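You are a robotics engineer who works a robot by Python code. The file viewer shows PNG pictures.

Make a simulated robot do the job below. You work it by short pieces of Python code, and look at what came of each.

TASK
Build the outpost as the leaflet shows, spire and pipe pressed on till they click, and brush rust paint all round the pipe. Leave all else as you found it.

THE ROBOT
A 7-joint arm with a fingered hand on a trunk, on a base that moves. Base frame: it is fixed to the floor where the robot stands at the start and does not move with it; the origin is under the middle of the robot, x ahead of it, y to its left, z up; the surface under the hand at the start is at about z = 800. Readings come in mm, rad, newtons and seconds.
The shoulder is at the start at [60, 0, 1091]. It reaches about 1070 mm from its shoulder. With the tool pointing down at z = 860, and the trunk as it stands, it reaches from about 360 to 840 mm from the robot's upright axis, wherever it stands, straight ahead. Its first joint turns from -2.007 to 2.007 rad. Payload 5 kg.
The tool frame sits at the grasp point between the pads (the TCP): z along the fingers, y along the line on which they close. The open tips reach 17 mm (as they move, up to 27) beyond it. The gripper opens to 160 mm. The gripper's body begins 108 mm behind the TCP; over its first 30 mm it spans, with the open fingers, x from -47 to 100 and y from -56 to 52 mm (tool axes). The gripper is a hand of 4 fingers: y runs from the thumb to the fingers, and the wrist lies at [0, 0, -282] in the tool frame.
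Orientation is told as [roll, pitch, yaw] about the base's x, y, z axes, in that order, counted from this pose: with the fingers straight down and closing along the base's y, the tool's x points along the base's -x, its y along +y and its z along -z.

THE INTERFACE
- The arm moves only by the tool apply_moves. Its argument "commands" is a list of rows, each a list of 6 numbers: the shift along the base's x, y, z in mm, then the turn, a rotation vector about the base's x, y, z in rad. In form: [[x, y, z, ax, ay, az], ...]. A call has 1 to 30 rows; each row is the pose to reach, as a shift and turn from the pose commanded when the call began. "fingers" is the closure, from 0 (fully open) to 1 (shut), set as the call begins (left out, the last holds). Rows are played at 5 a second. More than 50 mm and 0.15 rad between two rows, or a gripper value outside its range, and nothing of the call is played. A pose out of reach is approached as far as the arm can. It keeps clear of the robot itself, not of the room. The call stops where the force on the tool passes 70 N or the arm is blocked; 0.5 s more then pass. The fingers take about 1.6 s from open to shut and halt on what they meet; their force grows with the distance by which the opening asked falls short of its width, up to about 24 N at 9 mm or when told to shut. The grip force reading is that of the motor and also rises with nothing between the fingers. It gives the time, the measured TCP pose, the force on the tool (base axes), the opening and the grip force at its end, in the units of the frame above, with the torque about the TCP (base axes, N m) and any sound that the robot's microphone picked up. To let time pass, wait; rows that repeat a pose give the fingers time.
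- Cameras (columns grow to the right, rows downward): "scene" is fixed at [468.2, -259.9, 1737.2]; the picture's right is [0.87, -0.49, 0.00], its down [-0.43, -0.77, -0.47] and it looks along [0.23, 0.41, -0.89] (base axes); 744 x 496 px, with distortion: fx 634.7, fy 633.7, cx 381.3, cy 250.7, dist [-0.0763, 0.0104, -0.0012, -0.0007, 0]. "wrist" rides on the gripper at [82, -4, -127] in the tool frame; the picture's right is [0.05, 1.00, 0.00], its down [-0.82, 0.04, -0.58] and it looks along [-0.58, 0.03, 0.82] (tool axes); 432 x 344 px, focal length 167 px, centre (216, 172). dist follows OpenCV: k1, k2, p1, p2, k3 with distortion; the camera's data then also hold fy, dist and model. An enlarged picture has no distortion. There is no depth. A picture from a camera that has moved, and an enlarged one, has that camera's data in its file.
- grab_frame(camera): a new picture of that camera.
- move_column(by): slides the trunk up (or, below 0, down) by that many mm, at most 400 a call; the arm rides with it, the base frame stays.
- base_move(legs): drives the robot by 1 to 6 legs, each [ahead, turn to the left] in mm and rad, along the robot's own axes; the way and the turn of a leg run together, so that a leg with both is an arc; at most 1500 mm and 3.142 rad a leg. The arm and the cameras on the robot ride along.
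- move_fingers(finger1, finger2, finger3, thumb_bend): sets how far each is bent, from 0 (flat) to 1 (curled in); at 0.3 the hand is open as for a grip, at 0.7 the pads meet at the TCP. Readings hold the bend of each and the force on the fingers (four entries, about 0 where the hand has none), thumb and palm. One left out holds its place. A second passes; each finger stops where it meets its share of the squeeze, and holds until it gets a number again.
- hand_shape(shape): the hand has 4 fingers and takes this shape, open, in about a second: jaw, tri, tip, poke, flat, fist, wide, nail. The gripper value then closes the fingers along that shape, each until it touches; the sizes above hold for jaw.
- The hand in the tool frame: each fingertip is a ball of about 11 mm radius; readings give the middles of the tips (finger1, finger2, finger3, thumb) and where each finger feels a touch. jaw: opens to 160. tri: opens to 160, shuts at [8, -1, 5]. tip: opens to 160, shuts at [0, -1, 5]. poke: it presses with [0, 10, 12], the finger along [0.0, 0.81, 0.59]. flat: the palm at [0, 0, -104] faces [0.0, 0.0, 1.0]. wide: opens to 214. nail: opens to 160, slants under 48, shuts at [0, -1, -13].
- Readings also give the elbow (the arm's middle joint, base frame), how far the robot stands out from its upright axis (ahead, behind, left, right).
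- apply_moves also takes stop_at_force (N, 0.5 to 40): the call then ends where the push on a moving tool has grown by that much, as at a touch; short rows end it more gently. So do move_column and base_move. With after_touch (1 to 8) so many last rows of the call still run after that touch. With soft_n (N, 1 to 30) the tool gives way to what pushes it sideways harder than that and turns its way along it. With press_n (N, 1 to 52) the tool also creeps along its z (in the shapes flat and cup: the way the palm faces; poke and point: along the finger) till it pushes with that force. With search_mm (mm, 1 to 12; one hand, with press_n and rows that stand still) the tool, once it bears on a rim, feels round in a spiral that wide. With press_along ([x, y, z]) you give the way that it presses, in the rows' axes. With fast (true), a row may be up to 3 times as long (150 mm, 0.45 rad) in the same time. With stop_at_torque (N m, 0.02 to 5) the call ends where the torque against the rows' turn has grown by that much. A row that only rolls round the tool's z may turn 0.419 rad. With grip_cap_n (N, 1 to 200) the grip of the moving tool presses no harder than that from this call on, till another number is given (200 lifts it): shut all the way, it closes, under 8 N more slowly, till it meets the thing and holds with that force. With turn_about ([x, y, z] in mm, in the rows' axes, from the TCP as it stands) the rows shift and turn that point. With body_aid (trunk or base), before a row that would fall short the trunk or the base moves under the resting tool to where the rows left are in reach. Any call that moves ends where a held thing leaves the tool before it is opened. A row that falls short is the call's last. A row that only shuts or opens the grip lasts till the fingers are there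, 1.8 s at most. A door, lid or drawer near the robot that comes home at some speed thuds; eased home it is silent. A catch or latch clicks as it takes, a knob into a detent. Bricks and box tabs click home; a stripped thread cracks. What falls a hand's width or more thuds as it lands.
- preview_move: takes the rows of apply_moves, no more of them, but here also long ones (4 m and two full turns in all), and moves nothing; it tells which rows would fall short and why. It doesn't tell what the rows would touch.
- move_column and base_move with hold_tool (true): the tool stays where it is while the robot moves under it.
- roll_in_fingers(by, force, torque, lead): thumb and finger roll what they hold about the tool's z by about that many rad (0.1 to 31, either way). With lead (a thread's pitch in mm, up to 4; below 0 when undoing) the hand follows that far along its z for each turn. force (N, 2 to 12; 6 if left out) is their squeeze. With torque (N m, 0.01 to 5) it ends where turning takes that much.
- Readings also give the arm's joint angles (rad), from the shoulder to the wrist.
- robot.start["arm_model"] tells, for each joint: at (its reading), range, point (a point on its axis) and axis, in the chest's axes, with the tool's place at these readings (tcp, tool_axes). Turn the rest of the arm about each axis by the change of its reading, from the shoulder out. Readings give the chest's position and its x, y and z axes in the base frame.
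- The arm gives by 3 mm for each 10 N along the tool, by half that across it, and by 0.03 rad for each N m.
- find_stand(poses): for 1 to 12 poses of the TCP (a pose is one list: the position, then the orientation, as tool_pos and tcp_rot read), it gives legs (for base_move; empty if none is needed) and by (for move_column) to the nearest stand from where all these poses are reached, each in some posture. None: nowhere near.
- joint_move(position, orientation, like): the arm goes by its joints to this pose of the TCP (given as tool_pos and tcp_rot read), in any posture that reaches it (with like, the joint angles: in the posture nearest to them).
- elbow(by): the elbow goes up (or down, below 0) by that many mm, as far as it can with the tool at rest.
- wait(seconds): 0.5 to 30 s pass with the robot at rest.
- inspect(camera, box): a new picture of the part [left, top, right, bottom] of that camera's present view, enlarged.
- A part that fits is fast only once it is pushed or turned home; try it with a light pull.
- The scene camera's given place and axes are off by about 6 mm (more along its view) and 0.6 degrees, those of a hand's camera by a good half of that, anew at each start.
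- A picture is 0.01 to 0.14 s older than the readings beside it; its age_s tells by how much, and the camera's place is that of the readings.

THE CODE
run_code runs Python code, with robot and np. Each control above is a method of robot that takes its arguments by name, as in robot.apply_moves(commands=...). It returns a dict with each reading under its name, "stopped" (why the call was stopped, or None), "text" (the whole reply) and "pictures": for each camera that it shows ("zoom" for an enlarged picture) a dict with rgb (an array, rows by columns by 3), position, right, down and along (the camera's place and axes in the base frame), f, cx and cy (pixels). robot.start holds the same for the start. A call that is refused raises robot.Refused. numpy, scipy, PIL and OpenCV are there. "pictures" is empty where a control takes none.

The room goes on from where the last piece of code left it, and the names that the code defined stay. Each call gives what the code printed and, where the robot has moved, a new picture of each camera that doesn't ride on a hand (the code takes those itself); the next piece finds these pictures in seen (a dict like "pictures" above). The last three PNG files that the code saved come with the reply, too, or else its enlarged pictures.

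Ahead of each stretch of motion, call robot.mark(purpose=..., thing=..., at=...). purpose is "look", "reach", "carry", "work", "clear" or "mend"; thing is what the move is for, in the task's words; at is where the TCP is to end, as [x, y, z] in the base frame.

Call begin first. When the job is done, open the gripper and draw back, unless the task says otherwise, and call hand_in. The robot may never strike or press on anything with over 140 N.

Request:
begin()

```text
The code runs in /workdir/runs/start0.
clock: 0.0
tool_pos: [426.9, -336.7, 987.0]
tcp_rot: [0.0, 0.0, 0.001]
force: [0.9, -0.2, -0.3]
torque: [-0.01, 0.03, -0.01]
width: 160.1
grip_force: 0.0
shape: jaw
bend: [0.3, 0.3, 0.3, 0.3]
finger forces: [0.0, 0.1, 0.1, 0.0, 0.0, 0.1]
fingertips: [[29.9, 89.7, 7.6], [-0.1, 90.0, 6.6], [-30.4, 90.0, 6.6], [-0.2, -92.2, 4.7]]
joint angles: [0.939, 0.297, 0.229, 1.861, -0.398, 1.164, -2.566]
elbow: [159.3, -111.9, 1451.3]
trunk travel left (down, up): [-700.0, 290.0]
robot x, y, heading: [-2.4, 2.5, -0.006]
stands out: [494.0, 302.0, 345.0, 446.0]
chest position: [0.8, -0.0, 1090.7]
chest axes: [[1.0, 0.0, 0.0], [0.0, 1.0, 0.0001], [0.0, -0.0001, 1.0]]
at 0 s; pictures: scene
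```

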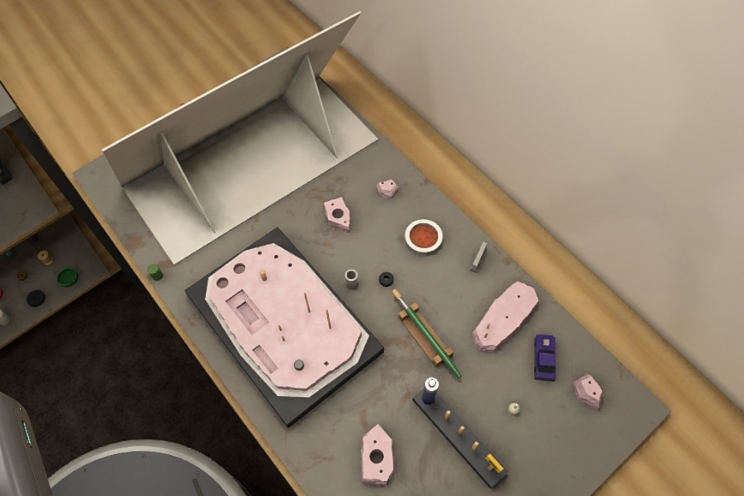

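```python
from PIL import Image
import json
print(robot.start.keys())
print(robot.start['arm_model'])
for k,v in robot.start['pictures']['scene'].items():
    if k!='rgb': print(k,v)
r=robot.grab_frame(camera='wrist')
print(r['text'])
Image.fromarray(r['pictures']['wrist']['rgb']).resize((1296,1032),Image.LANCZOS).save('w0.png')
z=robot.inspect(camera='scene',box=[180,220,400,430])
Image.fromarray(z['pictures']['zoom']['rgb']).save('z0.png')
print({k:v for k,v in z['pictures']['zoom'].items() if k!='rgb'}, z['pictures']['zoom']['rgb'].shape)
z=robot.inspect(camera='scene',box=[300,160,560,370])
Image.fromarray(z['pictures']['zoom']['rgb']).save('z1.png')
```

```text
dict_keys(['stopped', 'text', 'clock', 'tool_pos', 'tcp_rot', 'force', 'torque', 'width', 'grip_force', 'shape', 'bend', 'finger forces', 'fingertips', 'joint angles', 'elbow', 'trunk travel left (down, up)', 'robot x, y, heading', 'stands out', 'chest position', 'chest axes', 'pictures', 'arm_model'])
{'at': [0.93881, 0.29723, 0.22777, 1.86087, -0.39724, 1.16396, -2.56598], 'range': [[-1.95477, 1.95477], [-0.31416, 2.70526], [-2.56563, 2.56563], [0.03491, 2.56563], [-2.86234, 2.86234], [-2.86234, 2.86234], [-3.00197, 3.00197]], 'point': [[60.0, 0.1, -99.9], [60.0, 0.1, 0.1], [80.0, -27.4, 111.0], [155.9, -115.8, 358.7], [252.8, -197.7, 322.9], [427.2, -338.0, 176.8], [427.2, -338.0, 106.8]], 'axis': [[0.0, -0.0001, -1.0], [0.8068, 0.5908, 0.0], [0.173, -0.2363, 0.9562], [0.6585, 0.7497, 0.0661], [0.6524, -0.5248, -0.5468], [0.7264, 0.4712, -0.5002], [0.0, -0.0002, -1.0]], 'slides': [False, False, False, False, False, False, False], 'tcp': [427.2, -338.1, -105.0], 'tool_axes': [[-1.0, 0.0001, 0.0], [0.0001, 1.0, -0.0002], [0.0, -0.0002, -1.0]]}
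position [ 468.2 -259.9 1737.2]
right [ 0.8716 -0.4902  0.    ]
down [-0.4338 -0.7714 -0.4655]
along [ 0.2282  0.4058 -0.885 ]
f 634.7
cx 381.3
cy 250.7
fy 633.7
dist [-0.0763  0.0104 -0.0012 -0.0007  0.    ]
model radial
age_s 0.098
taken
{'position': array([ 468.2, -259.9, 1737.2]), 'right': array([ 0.8716, -0.4902,  0.    ]), 'down': array([-0.4338, -0.7714, -0.4655]), 'along': array([ 0.2282,  0.4058, -0.885 ]), 'f': 1489.1, 'cx': 589.2, 'cy': 72.4, 'age_s': 0.098} (500, 744, 3)
at 0 s; pictures: w0.png, z0.png, z1.png
```

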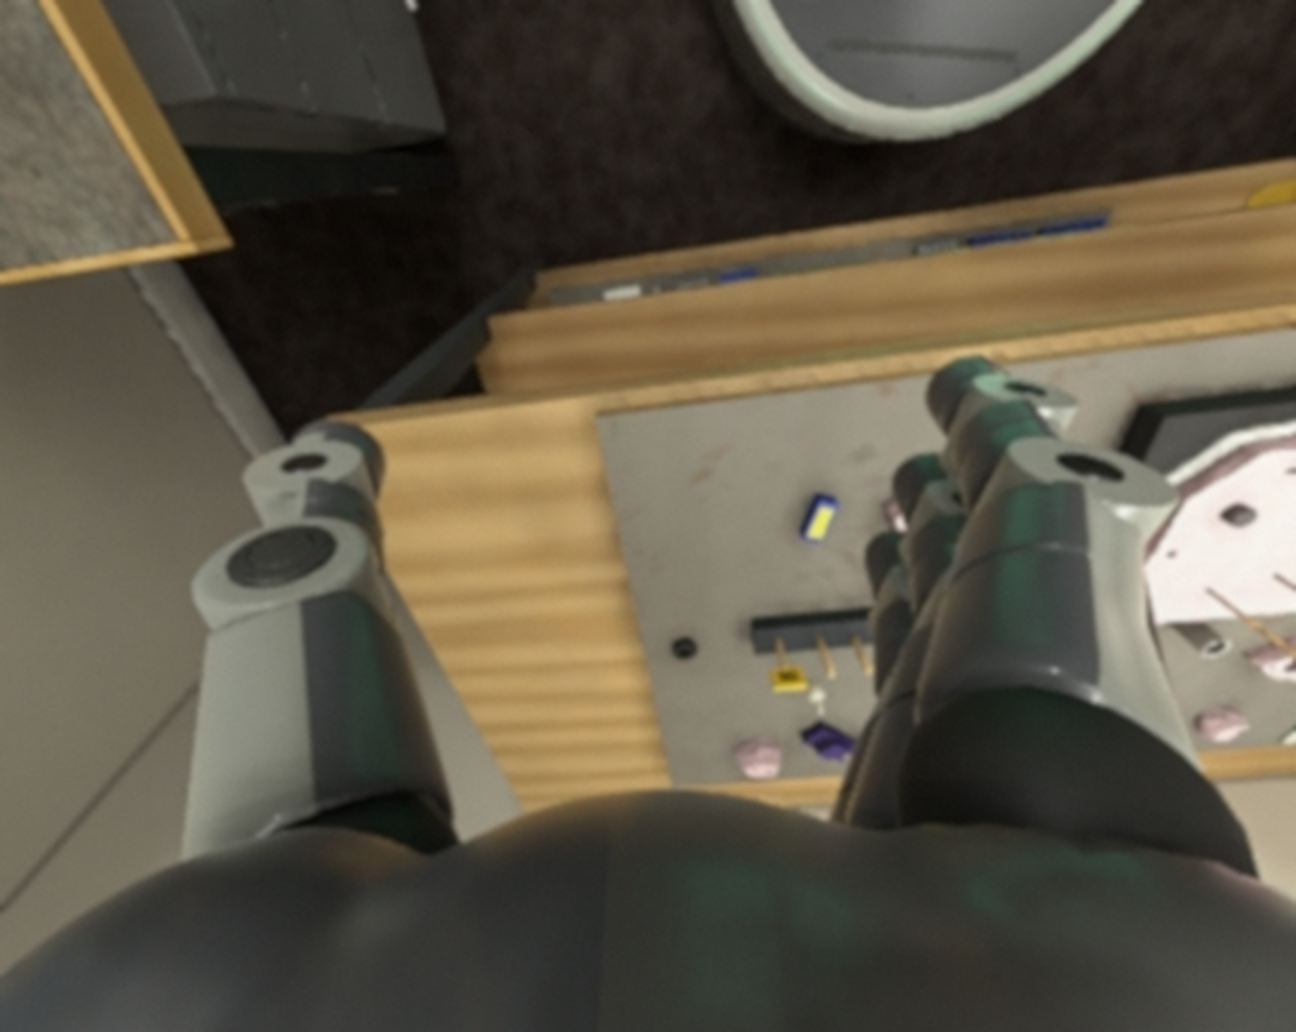

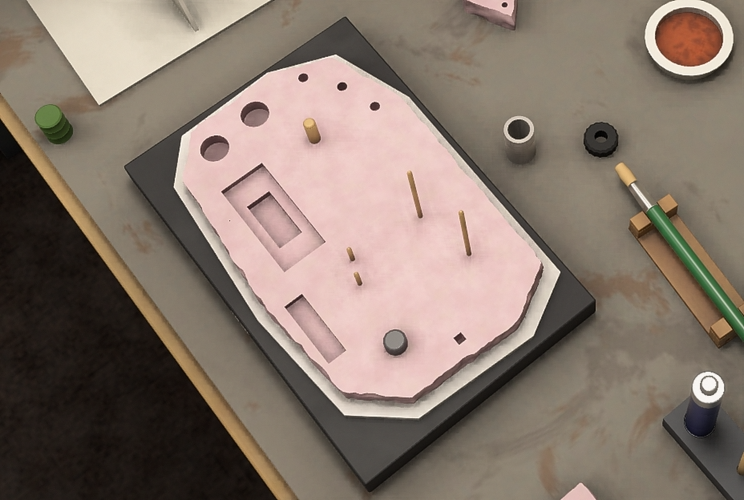

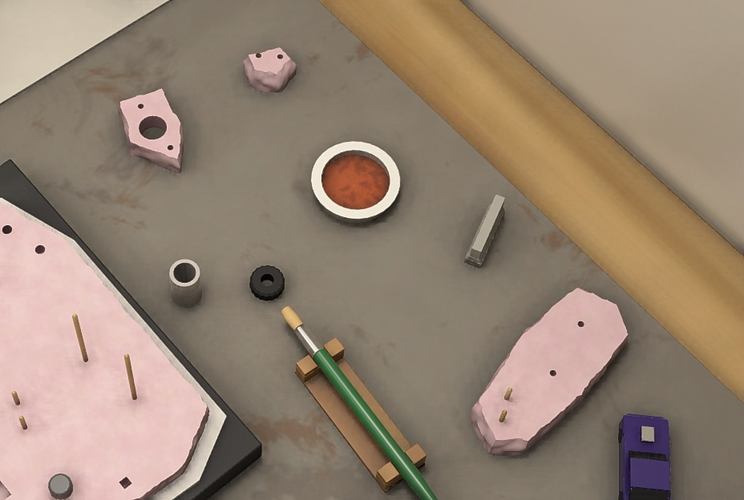

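```python
def zoom(box,name=None,cam='scene'):
    z=robot.inspect(camera=cam,box=box)['pictures']['zoom']
    if name: Image.fromarray(z['rgb']).save(name)
    return z
Z={}
Z['stand']=zoom([60,0,420,280],'z0.png')
Z['rack']=zoom([340,360,560,496],'z1.png')
Z['right']=zoom([460,270,680,430],'z2.png')
```

```text
at 0 s; pictures: z0.png, z1.png, z2.png
```

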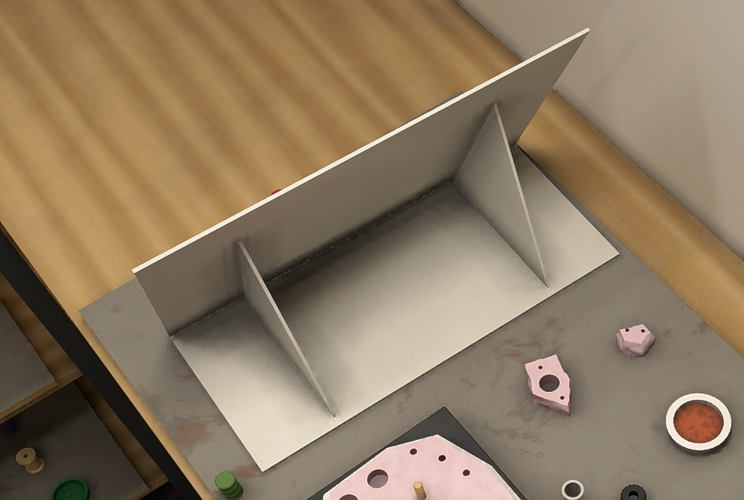

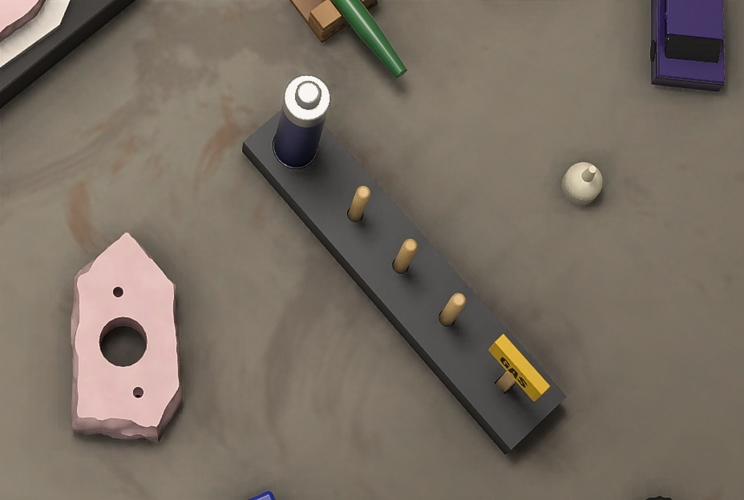

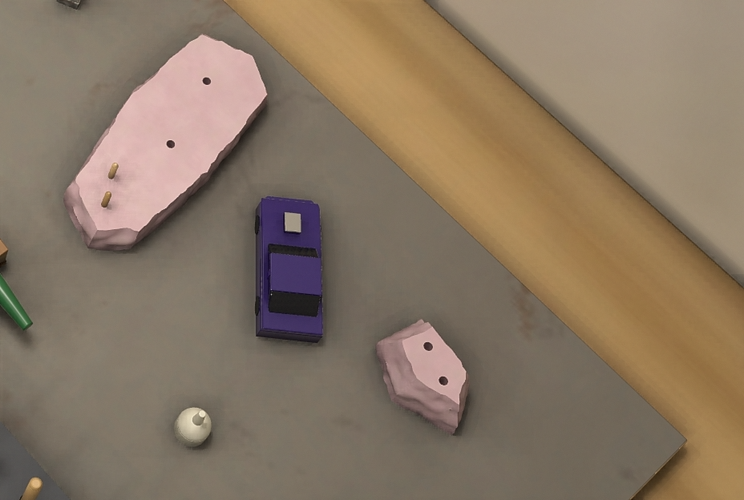

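```python
import cv2
from scipy.spatial.transform import Rotation as Rot
np.set_printoptions(precision=1,suppress=True,linewidth=150)
SC=robot.start['pictures']['scene']
def ray(p,u,v):
    fy=p.get('fy',p['f'])
    if 'dist' in p and p['dist'] is not None and np.any(np.array(p['dist'])!=0):
        K=np.array([[p['f'],0,p['cx']],[0,fy,p['cy']],[0,0,1.]])
        x,y=cv2.undistortPoints(np.array([[[u,v]]],float),K,np.array(p['dist'],float))[0,0]
    else:
        x,y=(u-p['cx'])/p['f'],(v-p['cy'])/fy
    d=np.array(p['right'])*x+np.array(p['down'])*y+np.array(p['along'])
    return np.array(p['position'],float),d/np.linalg.norm(d)
def atz(p,u,v,z):
    o,d=ray(p,u,v); return o+d*(z-o[2])/d[2]
def proj(p,X):
    X=np.array(X,float)-np.array(p['position'])
    x,y,z=X@np.array(p['right']),X@np.array(p['down']),X@np.array(p['along'])
    x/=z;y/=z
    if 'dist' in p and p['dist'] is not None:
        k1,k2,p1,p2,k3=p['dist']; r2=x*x+y*y; s=1+k1*r2+k2*r2*r2+k3*r2**3
        x,y=x*s+2*p1*x*y+p2*(r2+2*x*x), y*s+p1*(r2+2*y*y)+2*p2*x*y
    return np.array([p['cx']+p['f']*x,p['cy']+p.get('fy',p['f'])*y])
def tri(obs):
    A=np.zeros((3,3));b=np.zeros(3)
    for p,u,v in obs:
        o,d=ray(p,u,v);M=np.eye(3)-np.outer(d,d);A+=M;b+=M@o
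    X=np.linalg.solve(A,b)
    return X,[np.linalg.norm(np.cross(X-ray(p,u,v)[0],ray(p,u,v)[1])) for p,u,v in obs]
for n,(u,v) in dict(footFL=(174,263),footFR=(377,139),footBL=(124,188),footBR=(322,77),mat1=(74,172),mat2=(669,412),base1=(187,291),base2=(277,228),base3=(383,350),base4=(289,425),paint=(424,236),pipe=(352,283),slab=(507,316),rockA=(338,213),rockB=(387,188),rockC=(588,391),rockD=(377,456),tyre=(386,279),green=(155,273),car=(545,357),beam=(480,257),brushtip=(396,293),brushend=(459,376),rackA=(430,399),rackB=(490,470)).items():
    print(n,atz(SC,u,v,800))
W0=r['pictures']['wrist']; print({k:v for k,v in W0.items() if k!='rgb'})
for zz in (900,950,1000,1050):
    print(zz,atz(SC,104,150,zz),atz(SC,359,13,zz))
```

```text
footFL [397.8 318.6 800. ]
footFR [817.1 376.7 800. ]
footBL [371.9 504.7 800. ]
footBR [797.5 562.9 800. ]
mat1 [301.8 584.8 800. ]
mat2 [ 951.8 -280.9  800. ]
base1 [398.2 259.9 800. ]
base2 [576.4 295.  800. ]
base3 [627.1  17.2 800. ]
base4 [449.9 -16.2 800. ]
paint [786.5 159.  800. ]
pipe [639.2 141.4 800. ]
slab [826.4 -30.5 800. ]
rockA [680.9 270.5 800. ]
rockB [779.9 273.8 800. ]
rockC [ 864.6 -192.8  800. ]
rockD [ 540.9 -118.1  800. ]
tyre [690.9 120.6 800. ]
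green [363.3 316.7 800. ]
car [ 839.2 -116.2  800. ]
beam [847.1  79.  800. ]
brushtip [692.7  90.9 800. ]
brushend [707.2 -75.7 800. ]
rackA [650.4 -84.2 800. ]
rackB [ 671.5 -215.   800. ]
{'position': array([ 345.5, -342.7, 1113.3]), 'right': array([-0.1,  1. , -0. ]), 'down': array([0.8, 0. , 0.6]), 'along': array([ 0.6,  0. , -0.8]), 'f': 166.8, 'cx': 216.0, 'cy': 172.0, 'age_s': 0.04}
900 [376.7 512.8 900. ] [895.4 585.  900. ]
950 [382.1 466.6 950. ] [869.9 534.5 950. ]
1000 [ 387.6  420.5 1000. ] [ 844.3  484.1 1000. ]
1050 [ 393.1  374.3 1050. ] [ 818.8  433.6 1050. ]
at 0 s; pictures: none, as the robot has not moved
```

```python
Z['w_a']=zoom([200,150,330,270],'z0.png','wrist')
R0=np.diag([-1.,1,-1])
def Rm(rpy): return Rot.from_euler('xyz',rpy).as_matrix()   # delta rotation about base axes
def state():
    return robot.grab_frame(camera='scene')
s=state(); print(s.keys())
p0=np.array(robot.start['tool_pos'])
for tgt,rpy in [((480,560,1140),(0,0,-1.1)),((480,560,1140),(0,0,-1.4)),((520,560,1140),(0,0,-1.4)),((450,620,1140),(0,0,-1.1)),((540,580,1180),(0,-0.25,-1.4))]:
    rv=Rot.from_euler('xyz',rpy).as_rotvec()
    a=np.array([450,100,1140])-p0
    pr=robot.preview_move(commands=[list(a)+list(rv*0.45),list(np.array(tgt)-p0)+list(rv)])
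    print(tgt,rpy,pr['text'])
```

```text
dict_keys(['stopped', 'text', 'taken', 'pictures'])
(480, 560, 1140) (0, 0, -1.1) every row is in reach
fingertips at the last pose, as now bent (base frame): [[547.0, 626.0, 1132.0], [561.0, 599.0, 1132.0], [574.0, 573.0, 1132.0], [398.0, 517.0, 1135.0]]
(480, 560, 1140) (0, 0, -1.4) every row is in reach
fingertips at the last pose, as now bent (base frame): [[564.0, 603.0, 1132.0], [569.0, 574.0, 1132.0], [574.0, 544.0, 1132.0], [390.0, 543.0, 1135.0]]
(520, 560, 1140) (0, 0, -1.4) would fall short: row 2 (row 2: the arm is stretched; short by 15.0 mm and 0.017 rad; the last pose is in reach with the trunk moved by 50.0 mm; with body_aid the robot looks for a place from which the rows are in reach)
fingertips at the last pose, as now bent (base frame): [[604.0, 603.0, 1132.0], [609.0, 574.0, 1132.0], [614.0, 544.0, 1132.0], [430.0, 543.0, 1135.0]]
(450, 620, 1140) (0, 0, -1.1) would fall short: row 2 (row 2: the arm is stretched; short by 26.0 mm and 0.035 rad; the last pose is in reach with the trunk moved by 50.0 mm; with body_aid the robot looks for a place from which the rows are in reach)
fingertips at the last pose, as now bent (base frame): [[517.0, 686.0, 1132.0], [531.0, 659.0, 1132.0], [544.0, 633.0, 1132.0], [368.0, 577.0, 1135.0]]
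(540, 580, 1180) (0, -0.25, -1.4) would fall short: row 2 (row 2: joint 6 at its end (1 is at the shoulder); short by 101.0 mm and 0.157 rad; no clear posture reaches the last pose from here; it does with the base 300.0 mm ahead and 0.0 to the left and the trunk moved by 150.0; with body_aid the robot looks for a place from which the rows are in reach)
fingertips at the last pose, as now bent (base frame): [[624.0, 621.0, 1165.0], [629.0, 592.0, 1172.0], [634.0, 563.0, 1180.0], [450.0, 562.0, 1175.0]]
at 0 s; pictures: scene, z0.png
```

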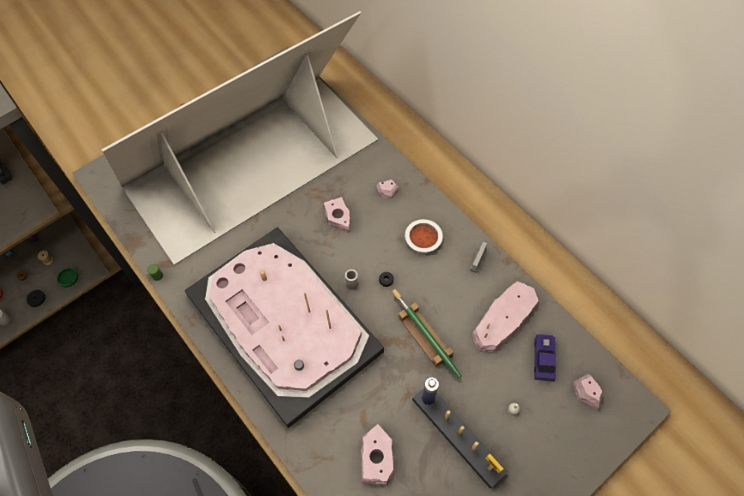

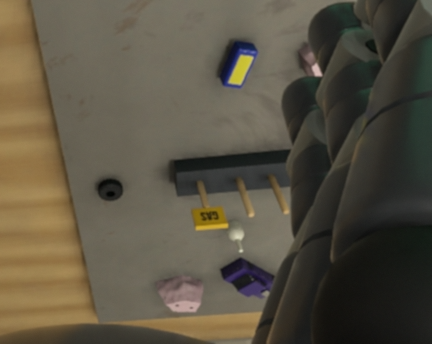

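```python
def wcam(pos,rpy):
    R=Rm(rpy)@R0
    return dict(position=np.array(pos)+R@np.array([82,-4,-127.]),right=R@np.array([0.05,1,0]),down=R@np.array([-.82,.04,-.58]),along=R@np.array([-.58,.03,.82]),f=167,cx=216,cy=172)
pan=[(372,505,800),(797,563,800),(819,434,1050),(393,374,1050)]
ims=[]
cands=[((480,560,1140),(0,0,-1.1)),((480,560,1140),(0,0,-1.4)),((480,560,1140),(0,0,-0.8)),((500,600,1200),(0,0,-1.1)),((480,640,1200),(0,0,-1.1)),((540,640,1200),(0,0,-1.3))]
for pos,rpy in cands:
    c=wcam(pos,rpy); im=W0['rgb'].copy()
    pts=np.array([proj(c,X) for X in pan]).astype(np.int32)
    cv2.polylines(im,[pts],True,(255,0,0),1); ims.append(im)
Image.fromarray(np.vstack([np.hstack(ims[:3]),np.hstack(ims[3:])])).save('z0.png')
```

```text
at 0 s; pictures: z0.png
```

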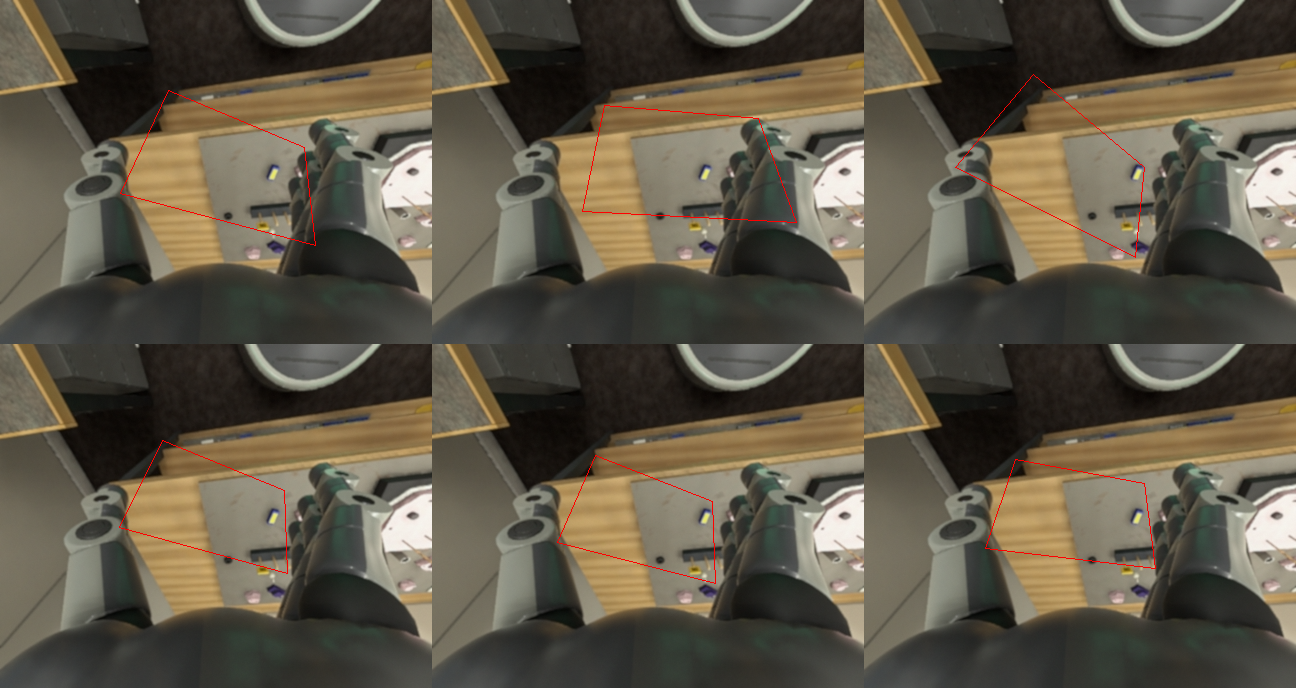

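```python
from scipy.spatial.transform import Slerp
LAST=robot.start
def cur():
    return np.array(LAST['tool_pos'],float),Rot.from_euler('xyz',LAST['tcp_rot'])
def upd(r,show=True):
    global LAST
    if 'tool_pos' in r: LAST=r
    if show:
        print('t',r.get('clock'),'pos',r.get('tool_pos'),'rot',r.get('tcp_rot'),'F',r.get('force'),'w',r.get('width'),'ff',r.get('finger forces'),'stop',r.get('stopped'))
        extra=[l for l in r['text'].split('\n') if l.split(':')[0] not in ('clock','tool_pos','tcp_rot','force','torque','width','grip_force','shape','bend','finger forces','fingertips','joint angles','elbow','trunk travel left (down, up)','robot x, y, heading','stands out','chest position','chest axes')]
        if extra: print('   ',extra)
    return r
def asrot(x): return x if isinstance(x,Rot) else Rot.from_euler('xyz',x)
def rows_for(wps,step=42,astep=0.125,ease=True,start=None,smooth=True):
    p0,r0=cur() if start is None else start
    P=[p0]+[np.array(w[0],float) for w in wps]; Rs=[r0]
    for w in wps: Rs.append(Rs[-1] if len(w)<2 or w[1] is None else asrot(w[1]))
    L=[max(np.linalg.norm(P[i+1]-P[i])/step,(Rs[i+1]*Rs[i].inv()).magnitude()/astep,1e-6) for i in range(len(P)-1)]
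    T=np.r_[0,np.cumsum(L)]; tot=T[-1]
    if ease and tot>2:
        n=int(np.ceil(tot+1.0)); w=np.ones(n); w[0]=0.55; w[-1]=0.45
        ts=np.cumsum(w)/w.sum()*tot
    else:
        n=max(1,int(np.ceil(tot-1e-6))); ts=np.arange(1,n+1)/n*tot
    sl=Slerp(T,Rot.concatenate(Rs)); rows=[]
    for t in ts:
        t=min(t,tot)
        p=np.array([np.interp(t,T,[q[k] for q in P]) for k in range(3)])
        rows.append([float(x) for x in np.r_[p-p0,(sl(t)*r0.inv()).as_rotvec()]])
    return rows
def go(wps,step=42,astep=0.125,ease=True,hold=0,**kw):
    rows=rows_for(wps,step,astep,ease); rows+= [rows[-1]]*hold
    assert len(rows)<=30,len(rows)
    return upd(robot.apply_moves(commands=rows,**kw))
def wpic(name=None,s=2):
    p=robot.grab_frame(camera='wrist')['pictures']['wrist']
    if name: Image.fromarray(p['rgb']).resize((432*s,344*s),Image.LANCZOS).save(name)
    return p
robot.mark(purpose='look',thing='leaflet',at=[480,560,1140])
go([((470,110,1075),(0,0,-0.45))])
WA=wpic('w0.png')
print(WA['position'],proj(WA,(510,140,830)))
```

```text
t 2.9 pos [470.5, 107.3, 1072.1] rot [-0.005, -0.002, -0.449] F [-0.3, 0.0, 0.9] w 160.1 ff [0.0, 0.1, 0.0, 0.0, 0.0, 0.1] stop None
    ["joints allow a turn about the tool's z of: [4.189, -1.745]"]
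[ 392.7  139.8 1199.4] [237.4 113.8]
at 3 s; pictures: scene, w0.png
```

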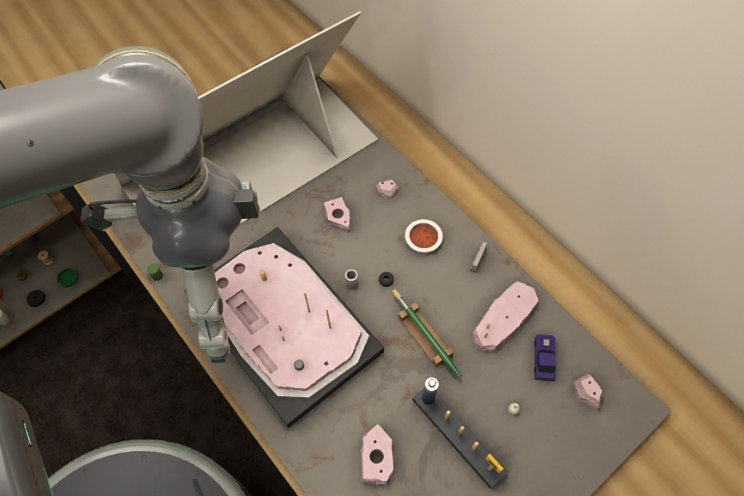

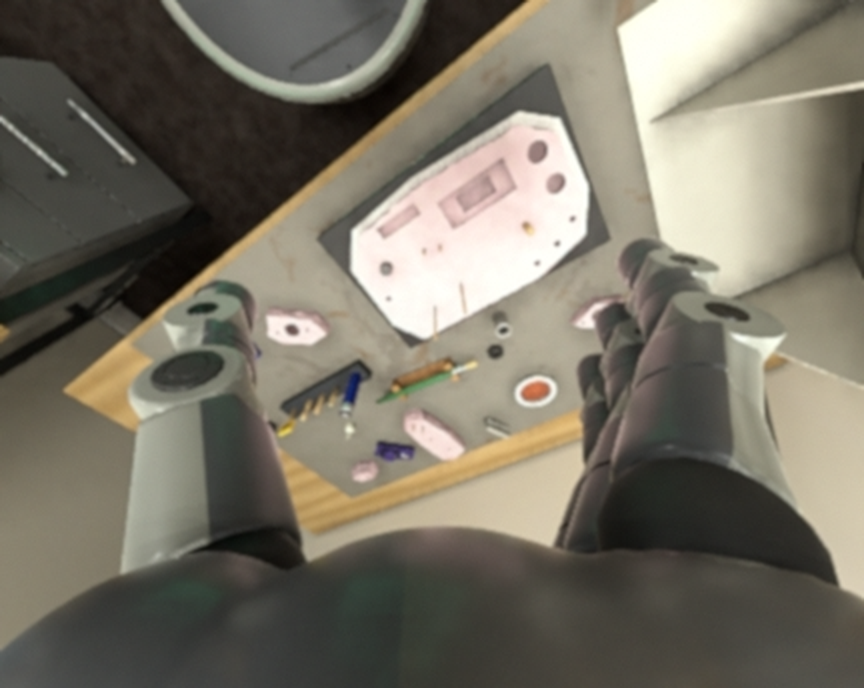

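```python
def mosaic(cam,box,k=6,name=None):
    W,H=(432,344) if cam=='wrist' else (744,496)
    base=robot.grab_frame(camera=cam)['pictures'][cam]
    f=base['f']*k
    l,t,rr,b=box
    out=np.zeros((int((b-t)*k),int((rr-l)*k),3),np.uint8)
    m=dict(position=np.array(base['position']),right=np.array(base['right']),down=np.array(base['down']),along=np.array(base['along']),f=f,cx=(base['cx']-l)*k,cy=(base['cy']-t)*k)
    tw,th=W/k,H/k
    nx=max(1,int(np.ceil((rr-l-tw)/(tw*0.9)))+1); ny=max(1,int(np.ceil((b-t-th)/(th*0.9)))+1)
    for x in np.linspace(l,max(l,rr-tw),nx):
        for y in np.linspace(t,max(t,b-th),ny):
            x0=min(max(0,x),W-tw);y0=min(max(0,y),H-th)
            z=robot.inspect(camera=cam,box=[float(x0),float(y0),float(x0+tw),float(y0+th)])['pictures']['zoom']
            s=f/z['f']
            M=np.array([[s,0,m['cx']-s*z['cx']],[0,s,m['cy']-s*z['cy']]])
            w=cv2.warpAffine(z['rgb'],M,out.shape[1::-1],flags=cv2.INTER_CUBIC)
            mk=np.zeros(z['rgb'].shape[:2],np.uint8); mk[2:-2,2:-2]=255
            mk=cv2.warpAffine(mk,M,out.shape[1::-1],flags=cv2.INTER_NEAREST)>0
            out[mk]=w[mk]
    m['rgb']=out
    if name: Image.fromarray(out).save(name)
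    return m
import time
t0=time.time()
MA=mosaic('wrist',[120,40,320,250],6,'z0.png'); print(time.time()-t0)
robot.mark(purpose='look',thing='leaflet',at=[480,560,1140])
go([((475,260,1140),(0,0,-0.62)),((480,560,1140),(0,0,-0.95))])
WB=wpic('w0.png')
```

```text
6.664910554885864
t 6.0 pos [479.8, 561.8, 1139.2] rot [0.0, 0.002, -0.95] F [0.9, -0.7, 1.4] w 160.1 ff [0.0, 0.0, 0.1, 0.1, 0.1, 0.1] stop None
    ["joints allow a turn about the tool's z of: [3.316, -2.618]"]
at 6 s; pictures: scene, z0.png, w0.png
```

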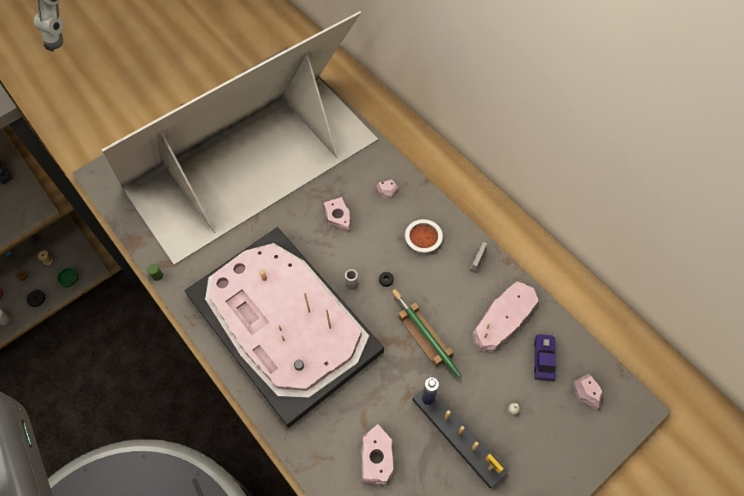

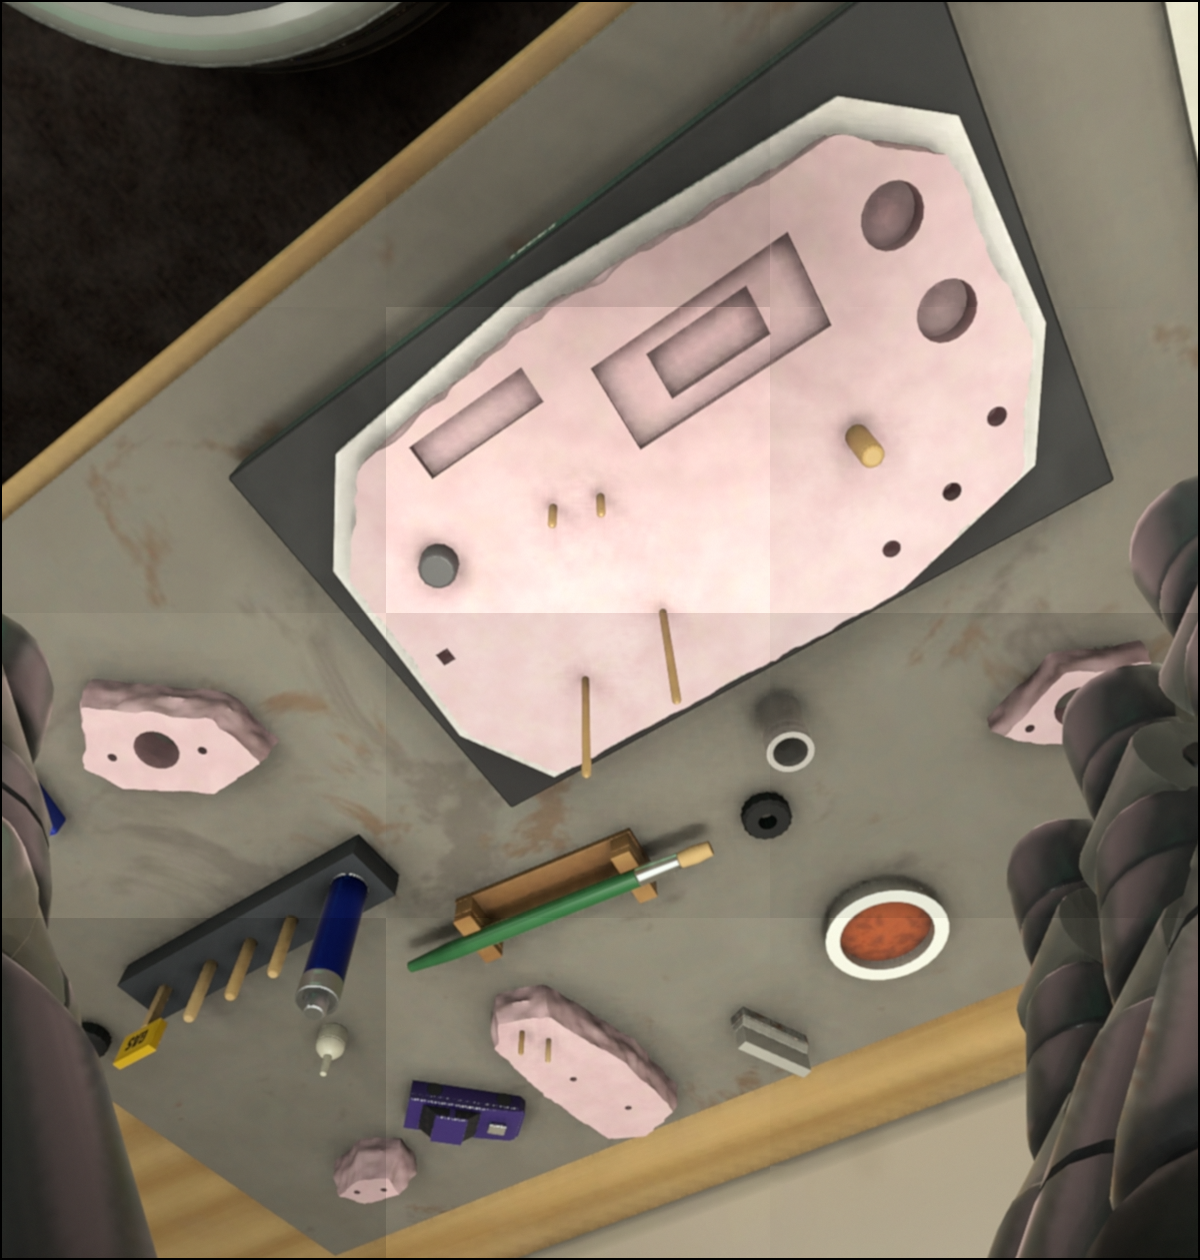

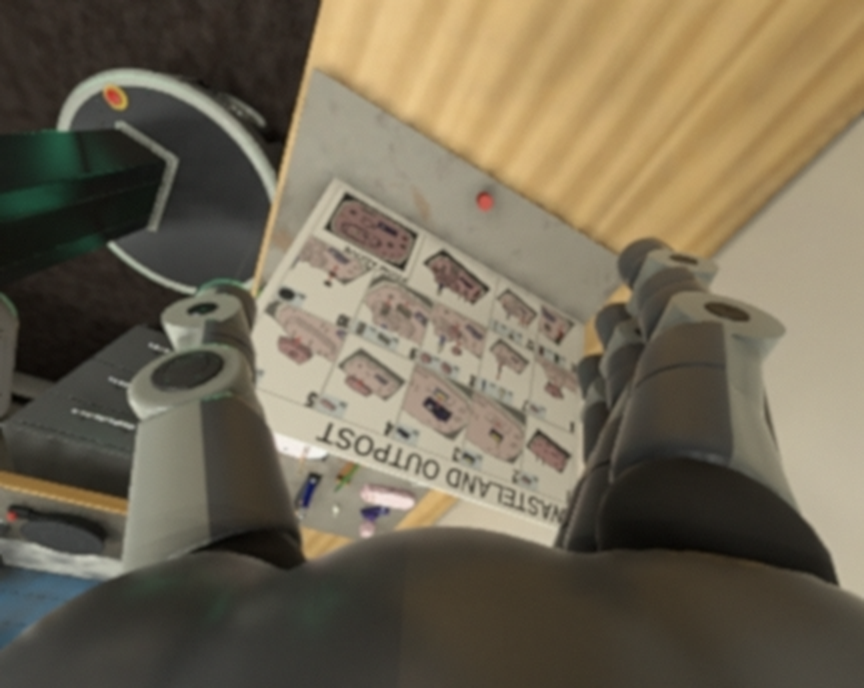

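```python
MB=mosaic('wrist',[110,75,310,280],6,'z0.png')
def rectify(m,corners,W,H):
    src=np.array([proj(m,X) for X in corners],np.float32)
    Hh=cv2.getPerspectiveTransform(src,np.array([[0,0],[W,0],[W,H],[0,H]],np.float32))
    return cv2.warpPerspective(m['rgb'],Hh,(W,H),flags=cv2.INTER_CUBIC)
pc=np.array([pan[2],pan[3],pan[0],pan[1]],float); c=pc.mean(0); pc2=c+(pc-c)*1.08
LF=rectify(MB,pc2,1720,1130); Image.fromarray(LF).save('z1.png')
```

```text
at 6 s; pictures: z0.png, z1.png
```

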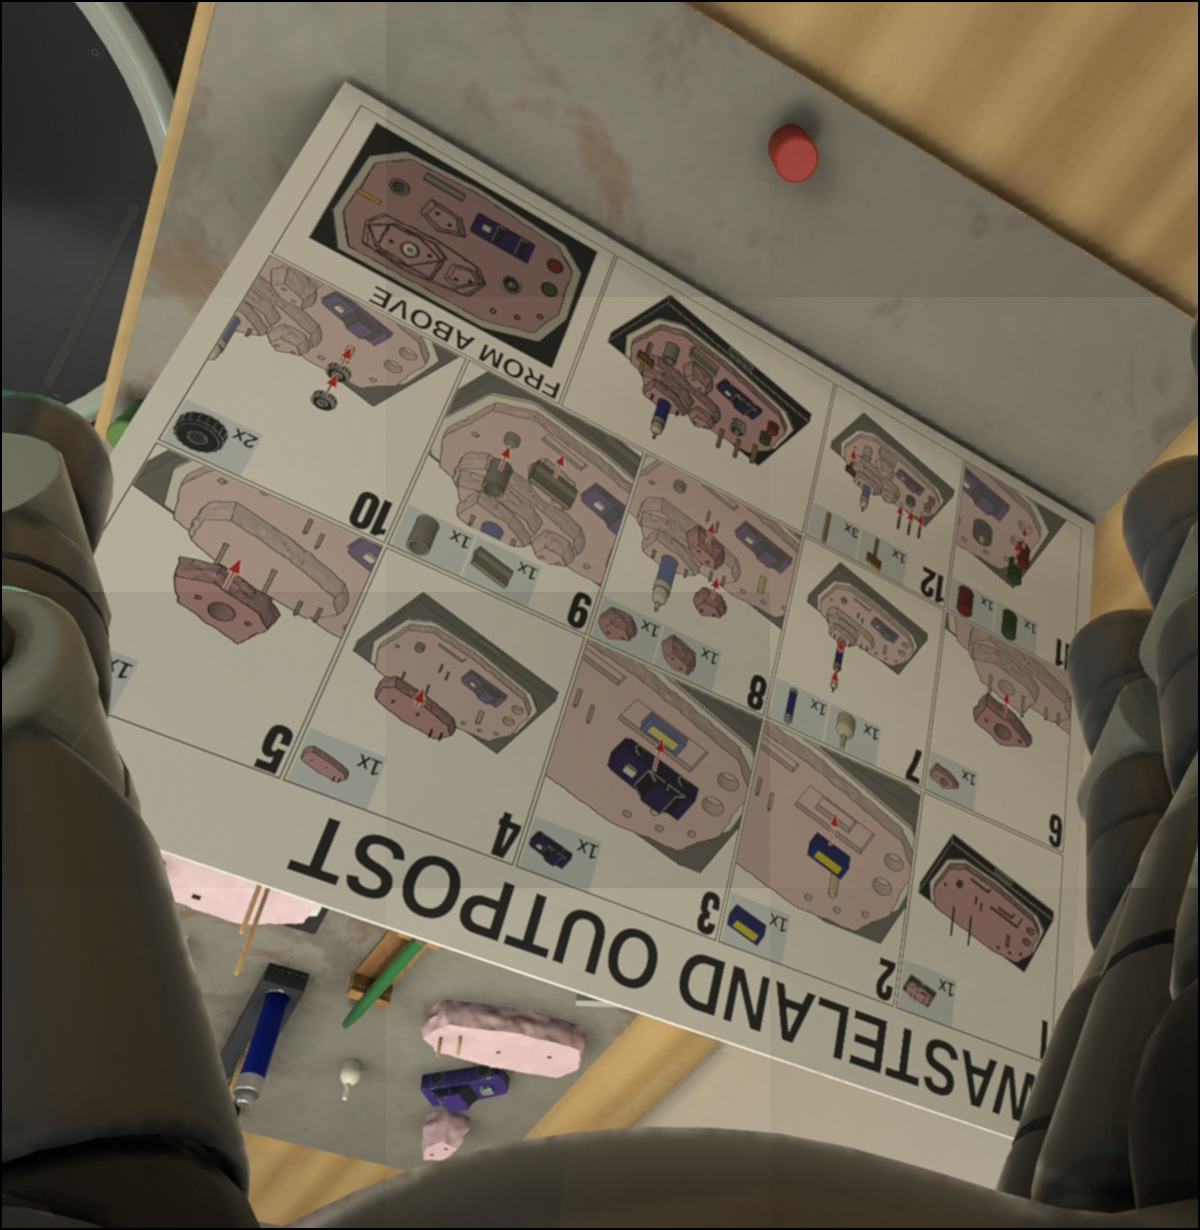

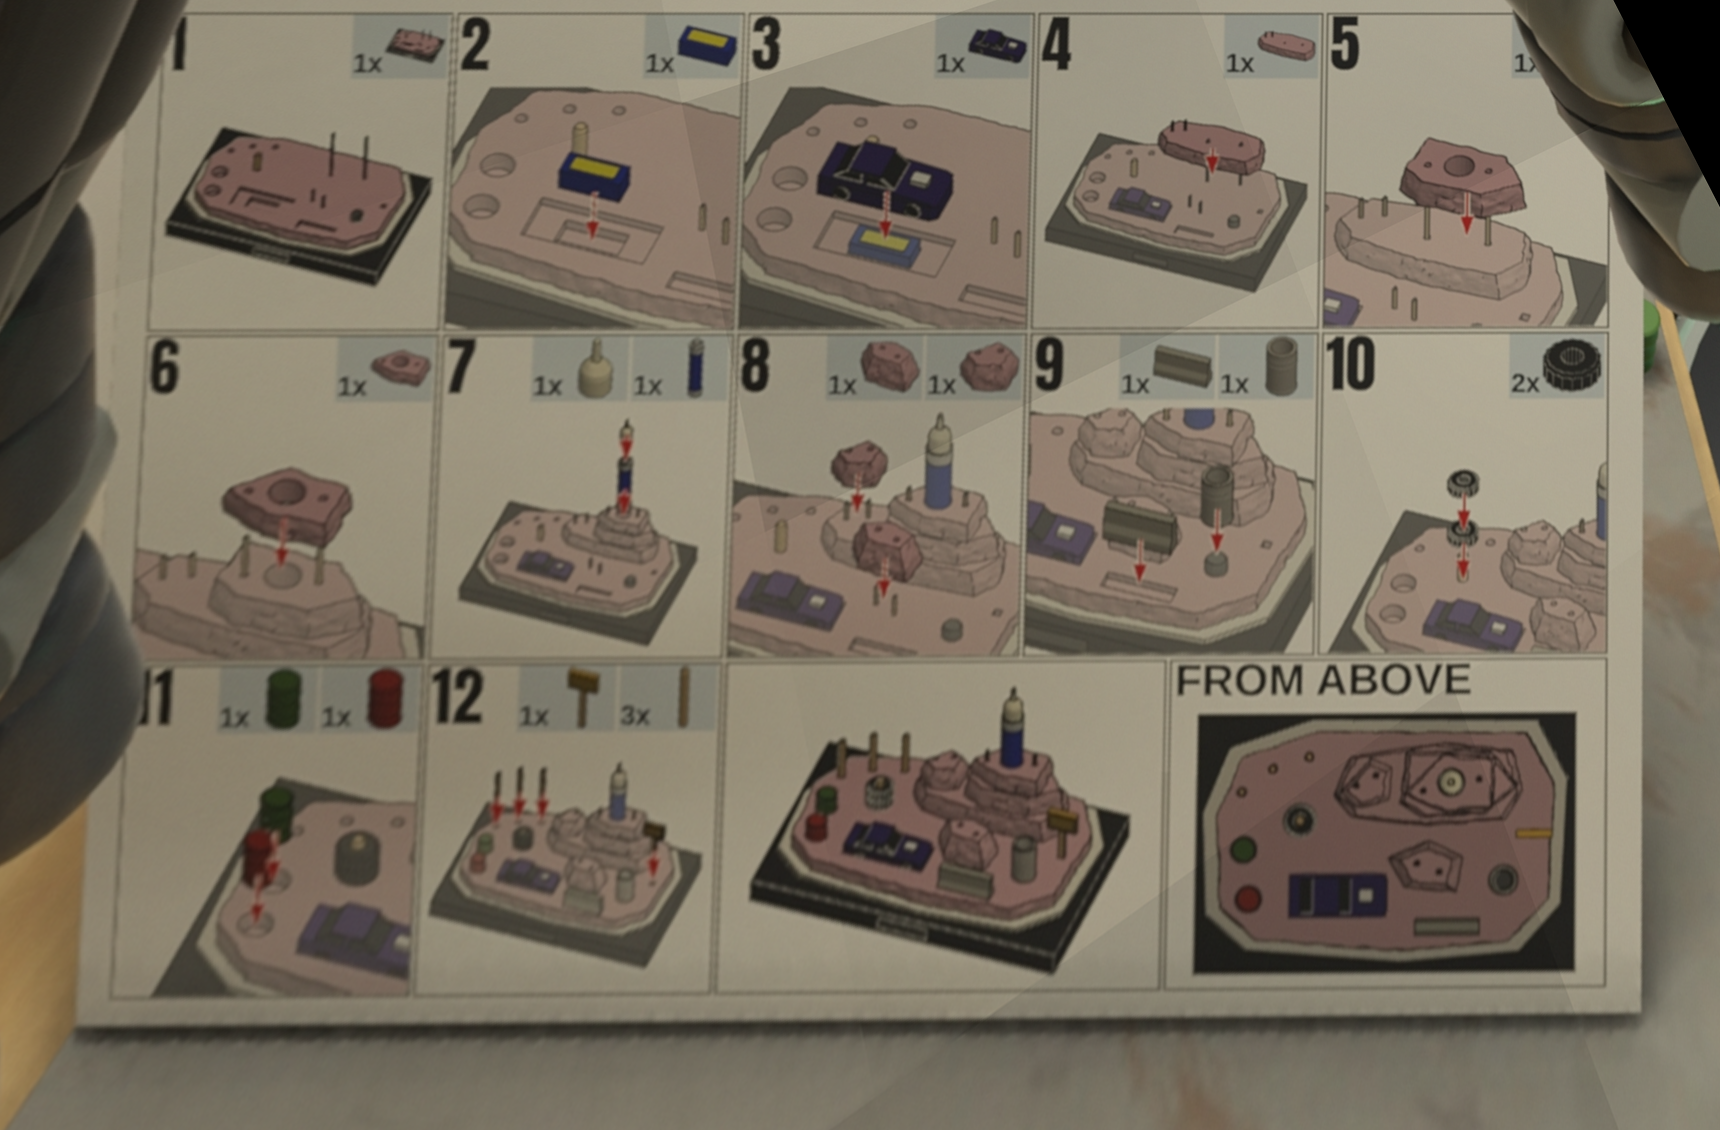

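```python
import pickle
MS=mosaic('scene',[130,150,660,496],6)
print(MS['rgb'].shape)
pickle.dump(dict(MA=MA,MB=MB,MS=MS),open('m0.pkl','wb'))
LF=rectify(MB,pc2,3440,2260)
def crop(im,b,name,s=1,g=1.0):
    c=im[b[1]:b[3],b[0]:b[2]].astype(float)*g
    c=cv2.resize(np.clip(c,0,255).astype(np.uint8),None,fx=s,fy=s,interpolation=cv2.INTER_CUBIC)
    if name: Image.fromarray(c).save(name)
    return c
crop(LF,[2320,1320,3240,2000],'z0.png',1.5,1.7)
crop(LF,[1440,1320,2340,2000],'z1.png',1.5,1.7)
crop(LF,[860,660,2640,1330],'z2.png',1,1.6);
```

```text
(2076, 3180, 3)
at 6 s; pictures: z0.png, z1.png, z2.png
```

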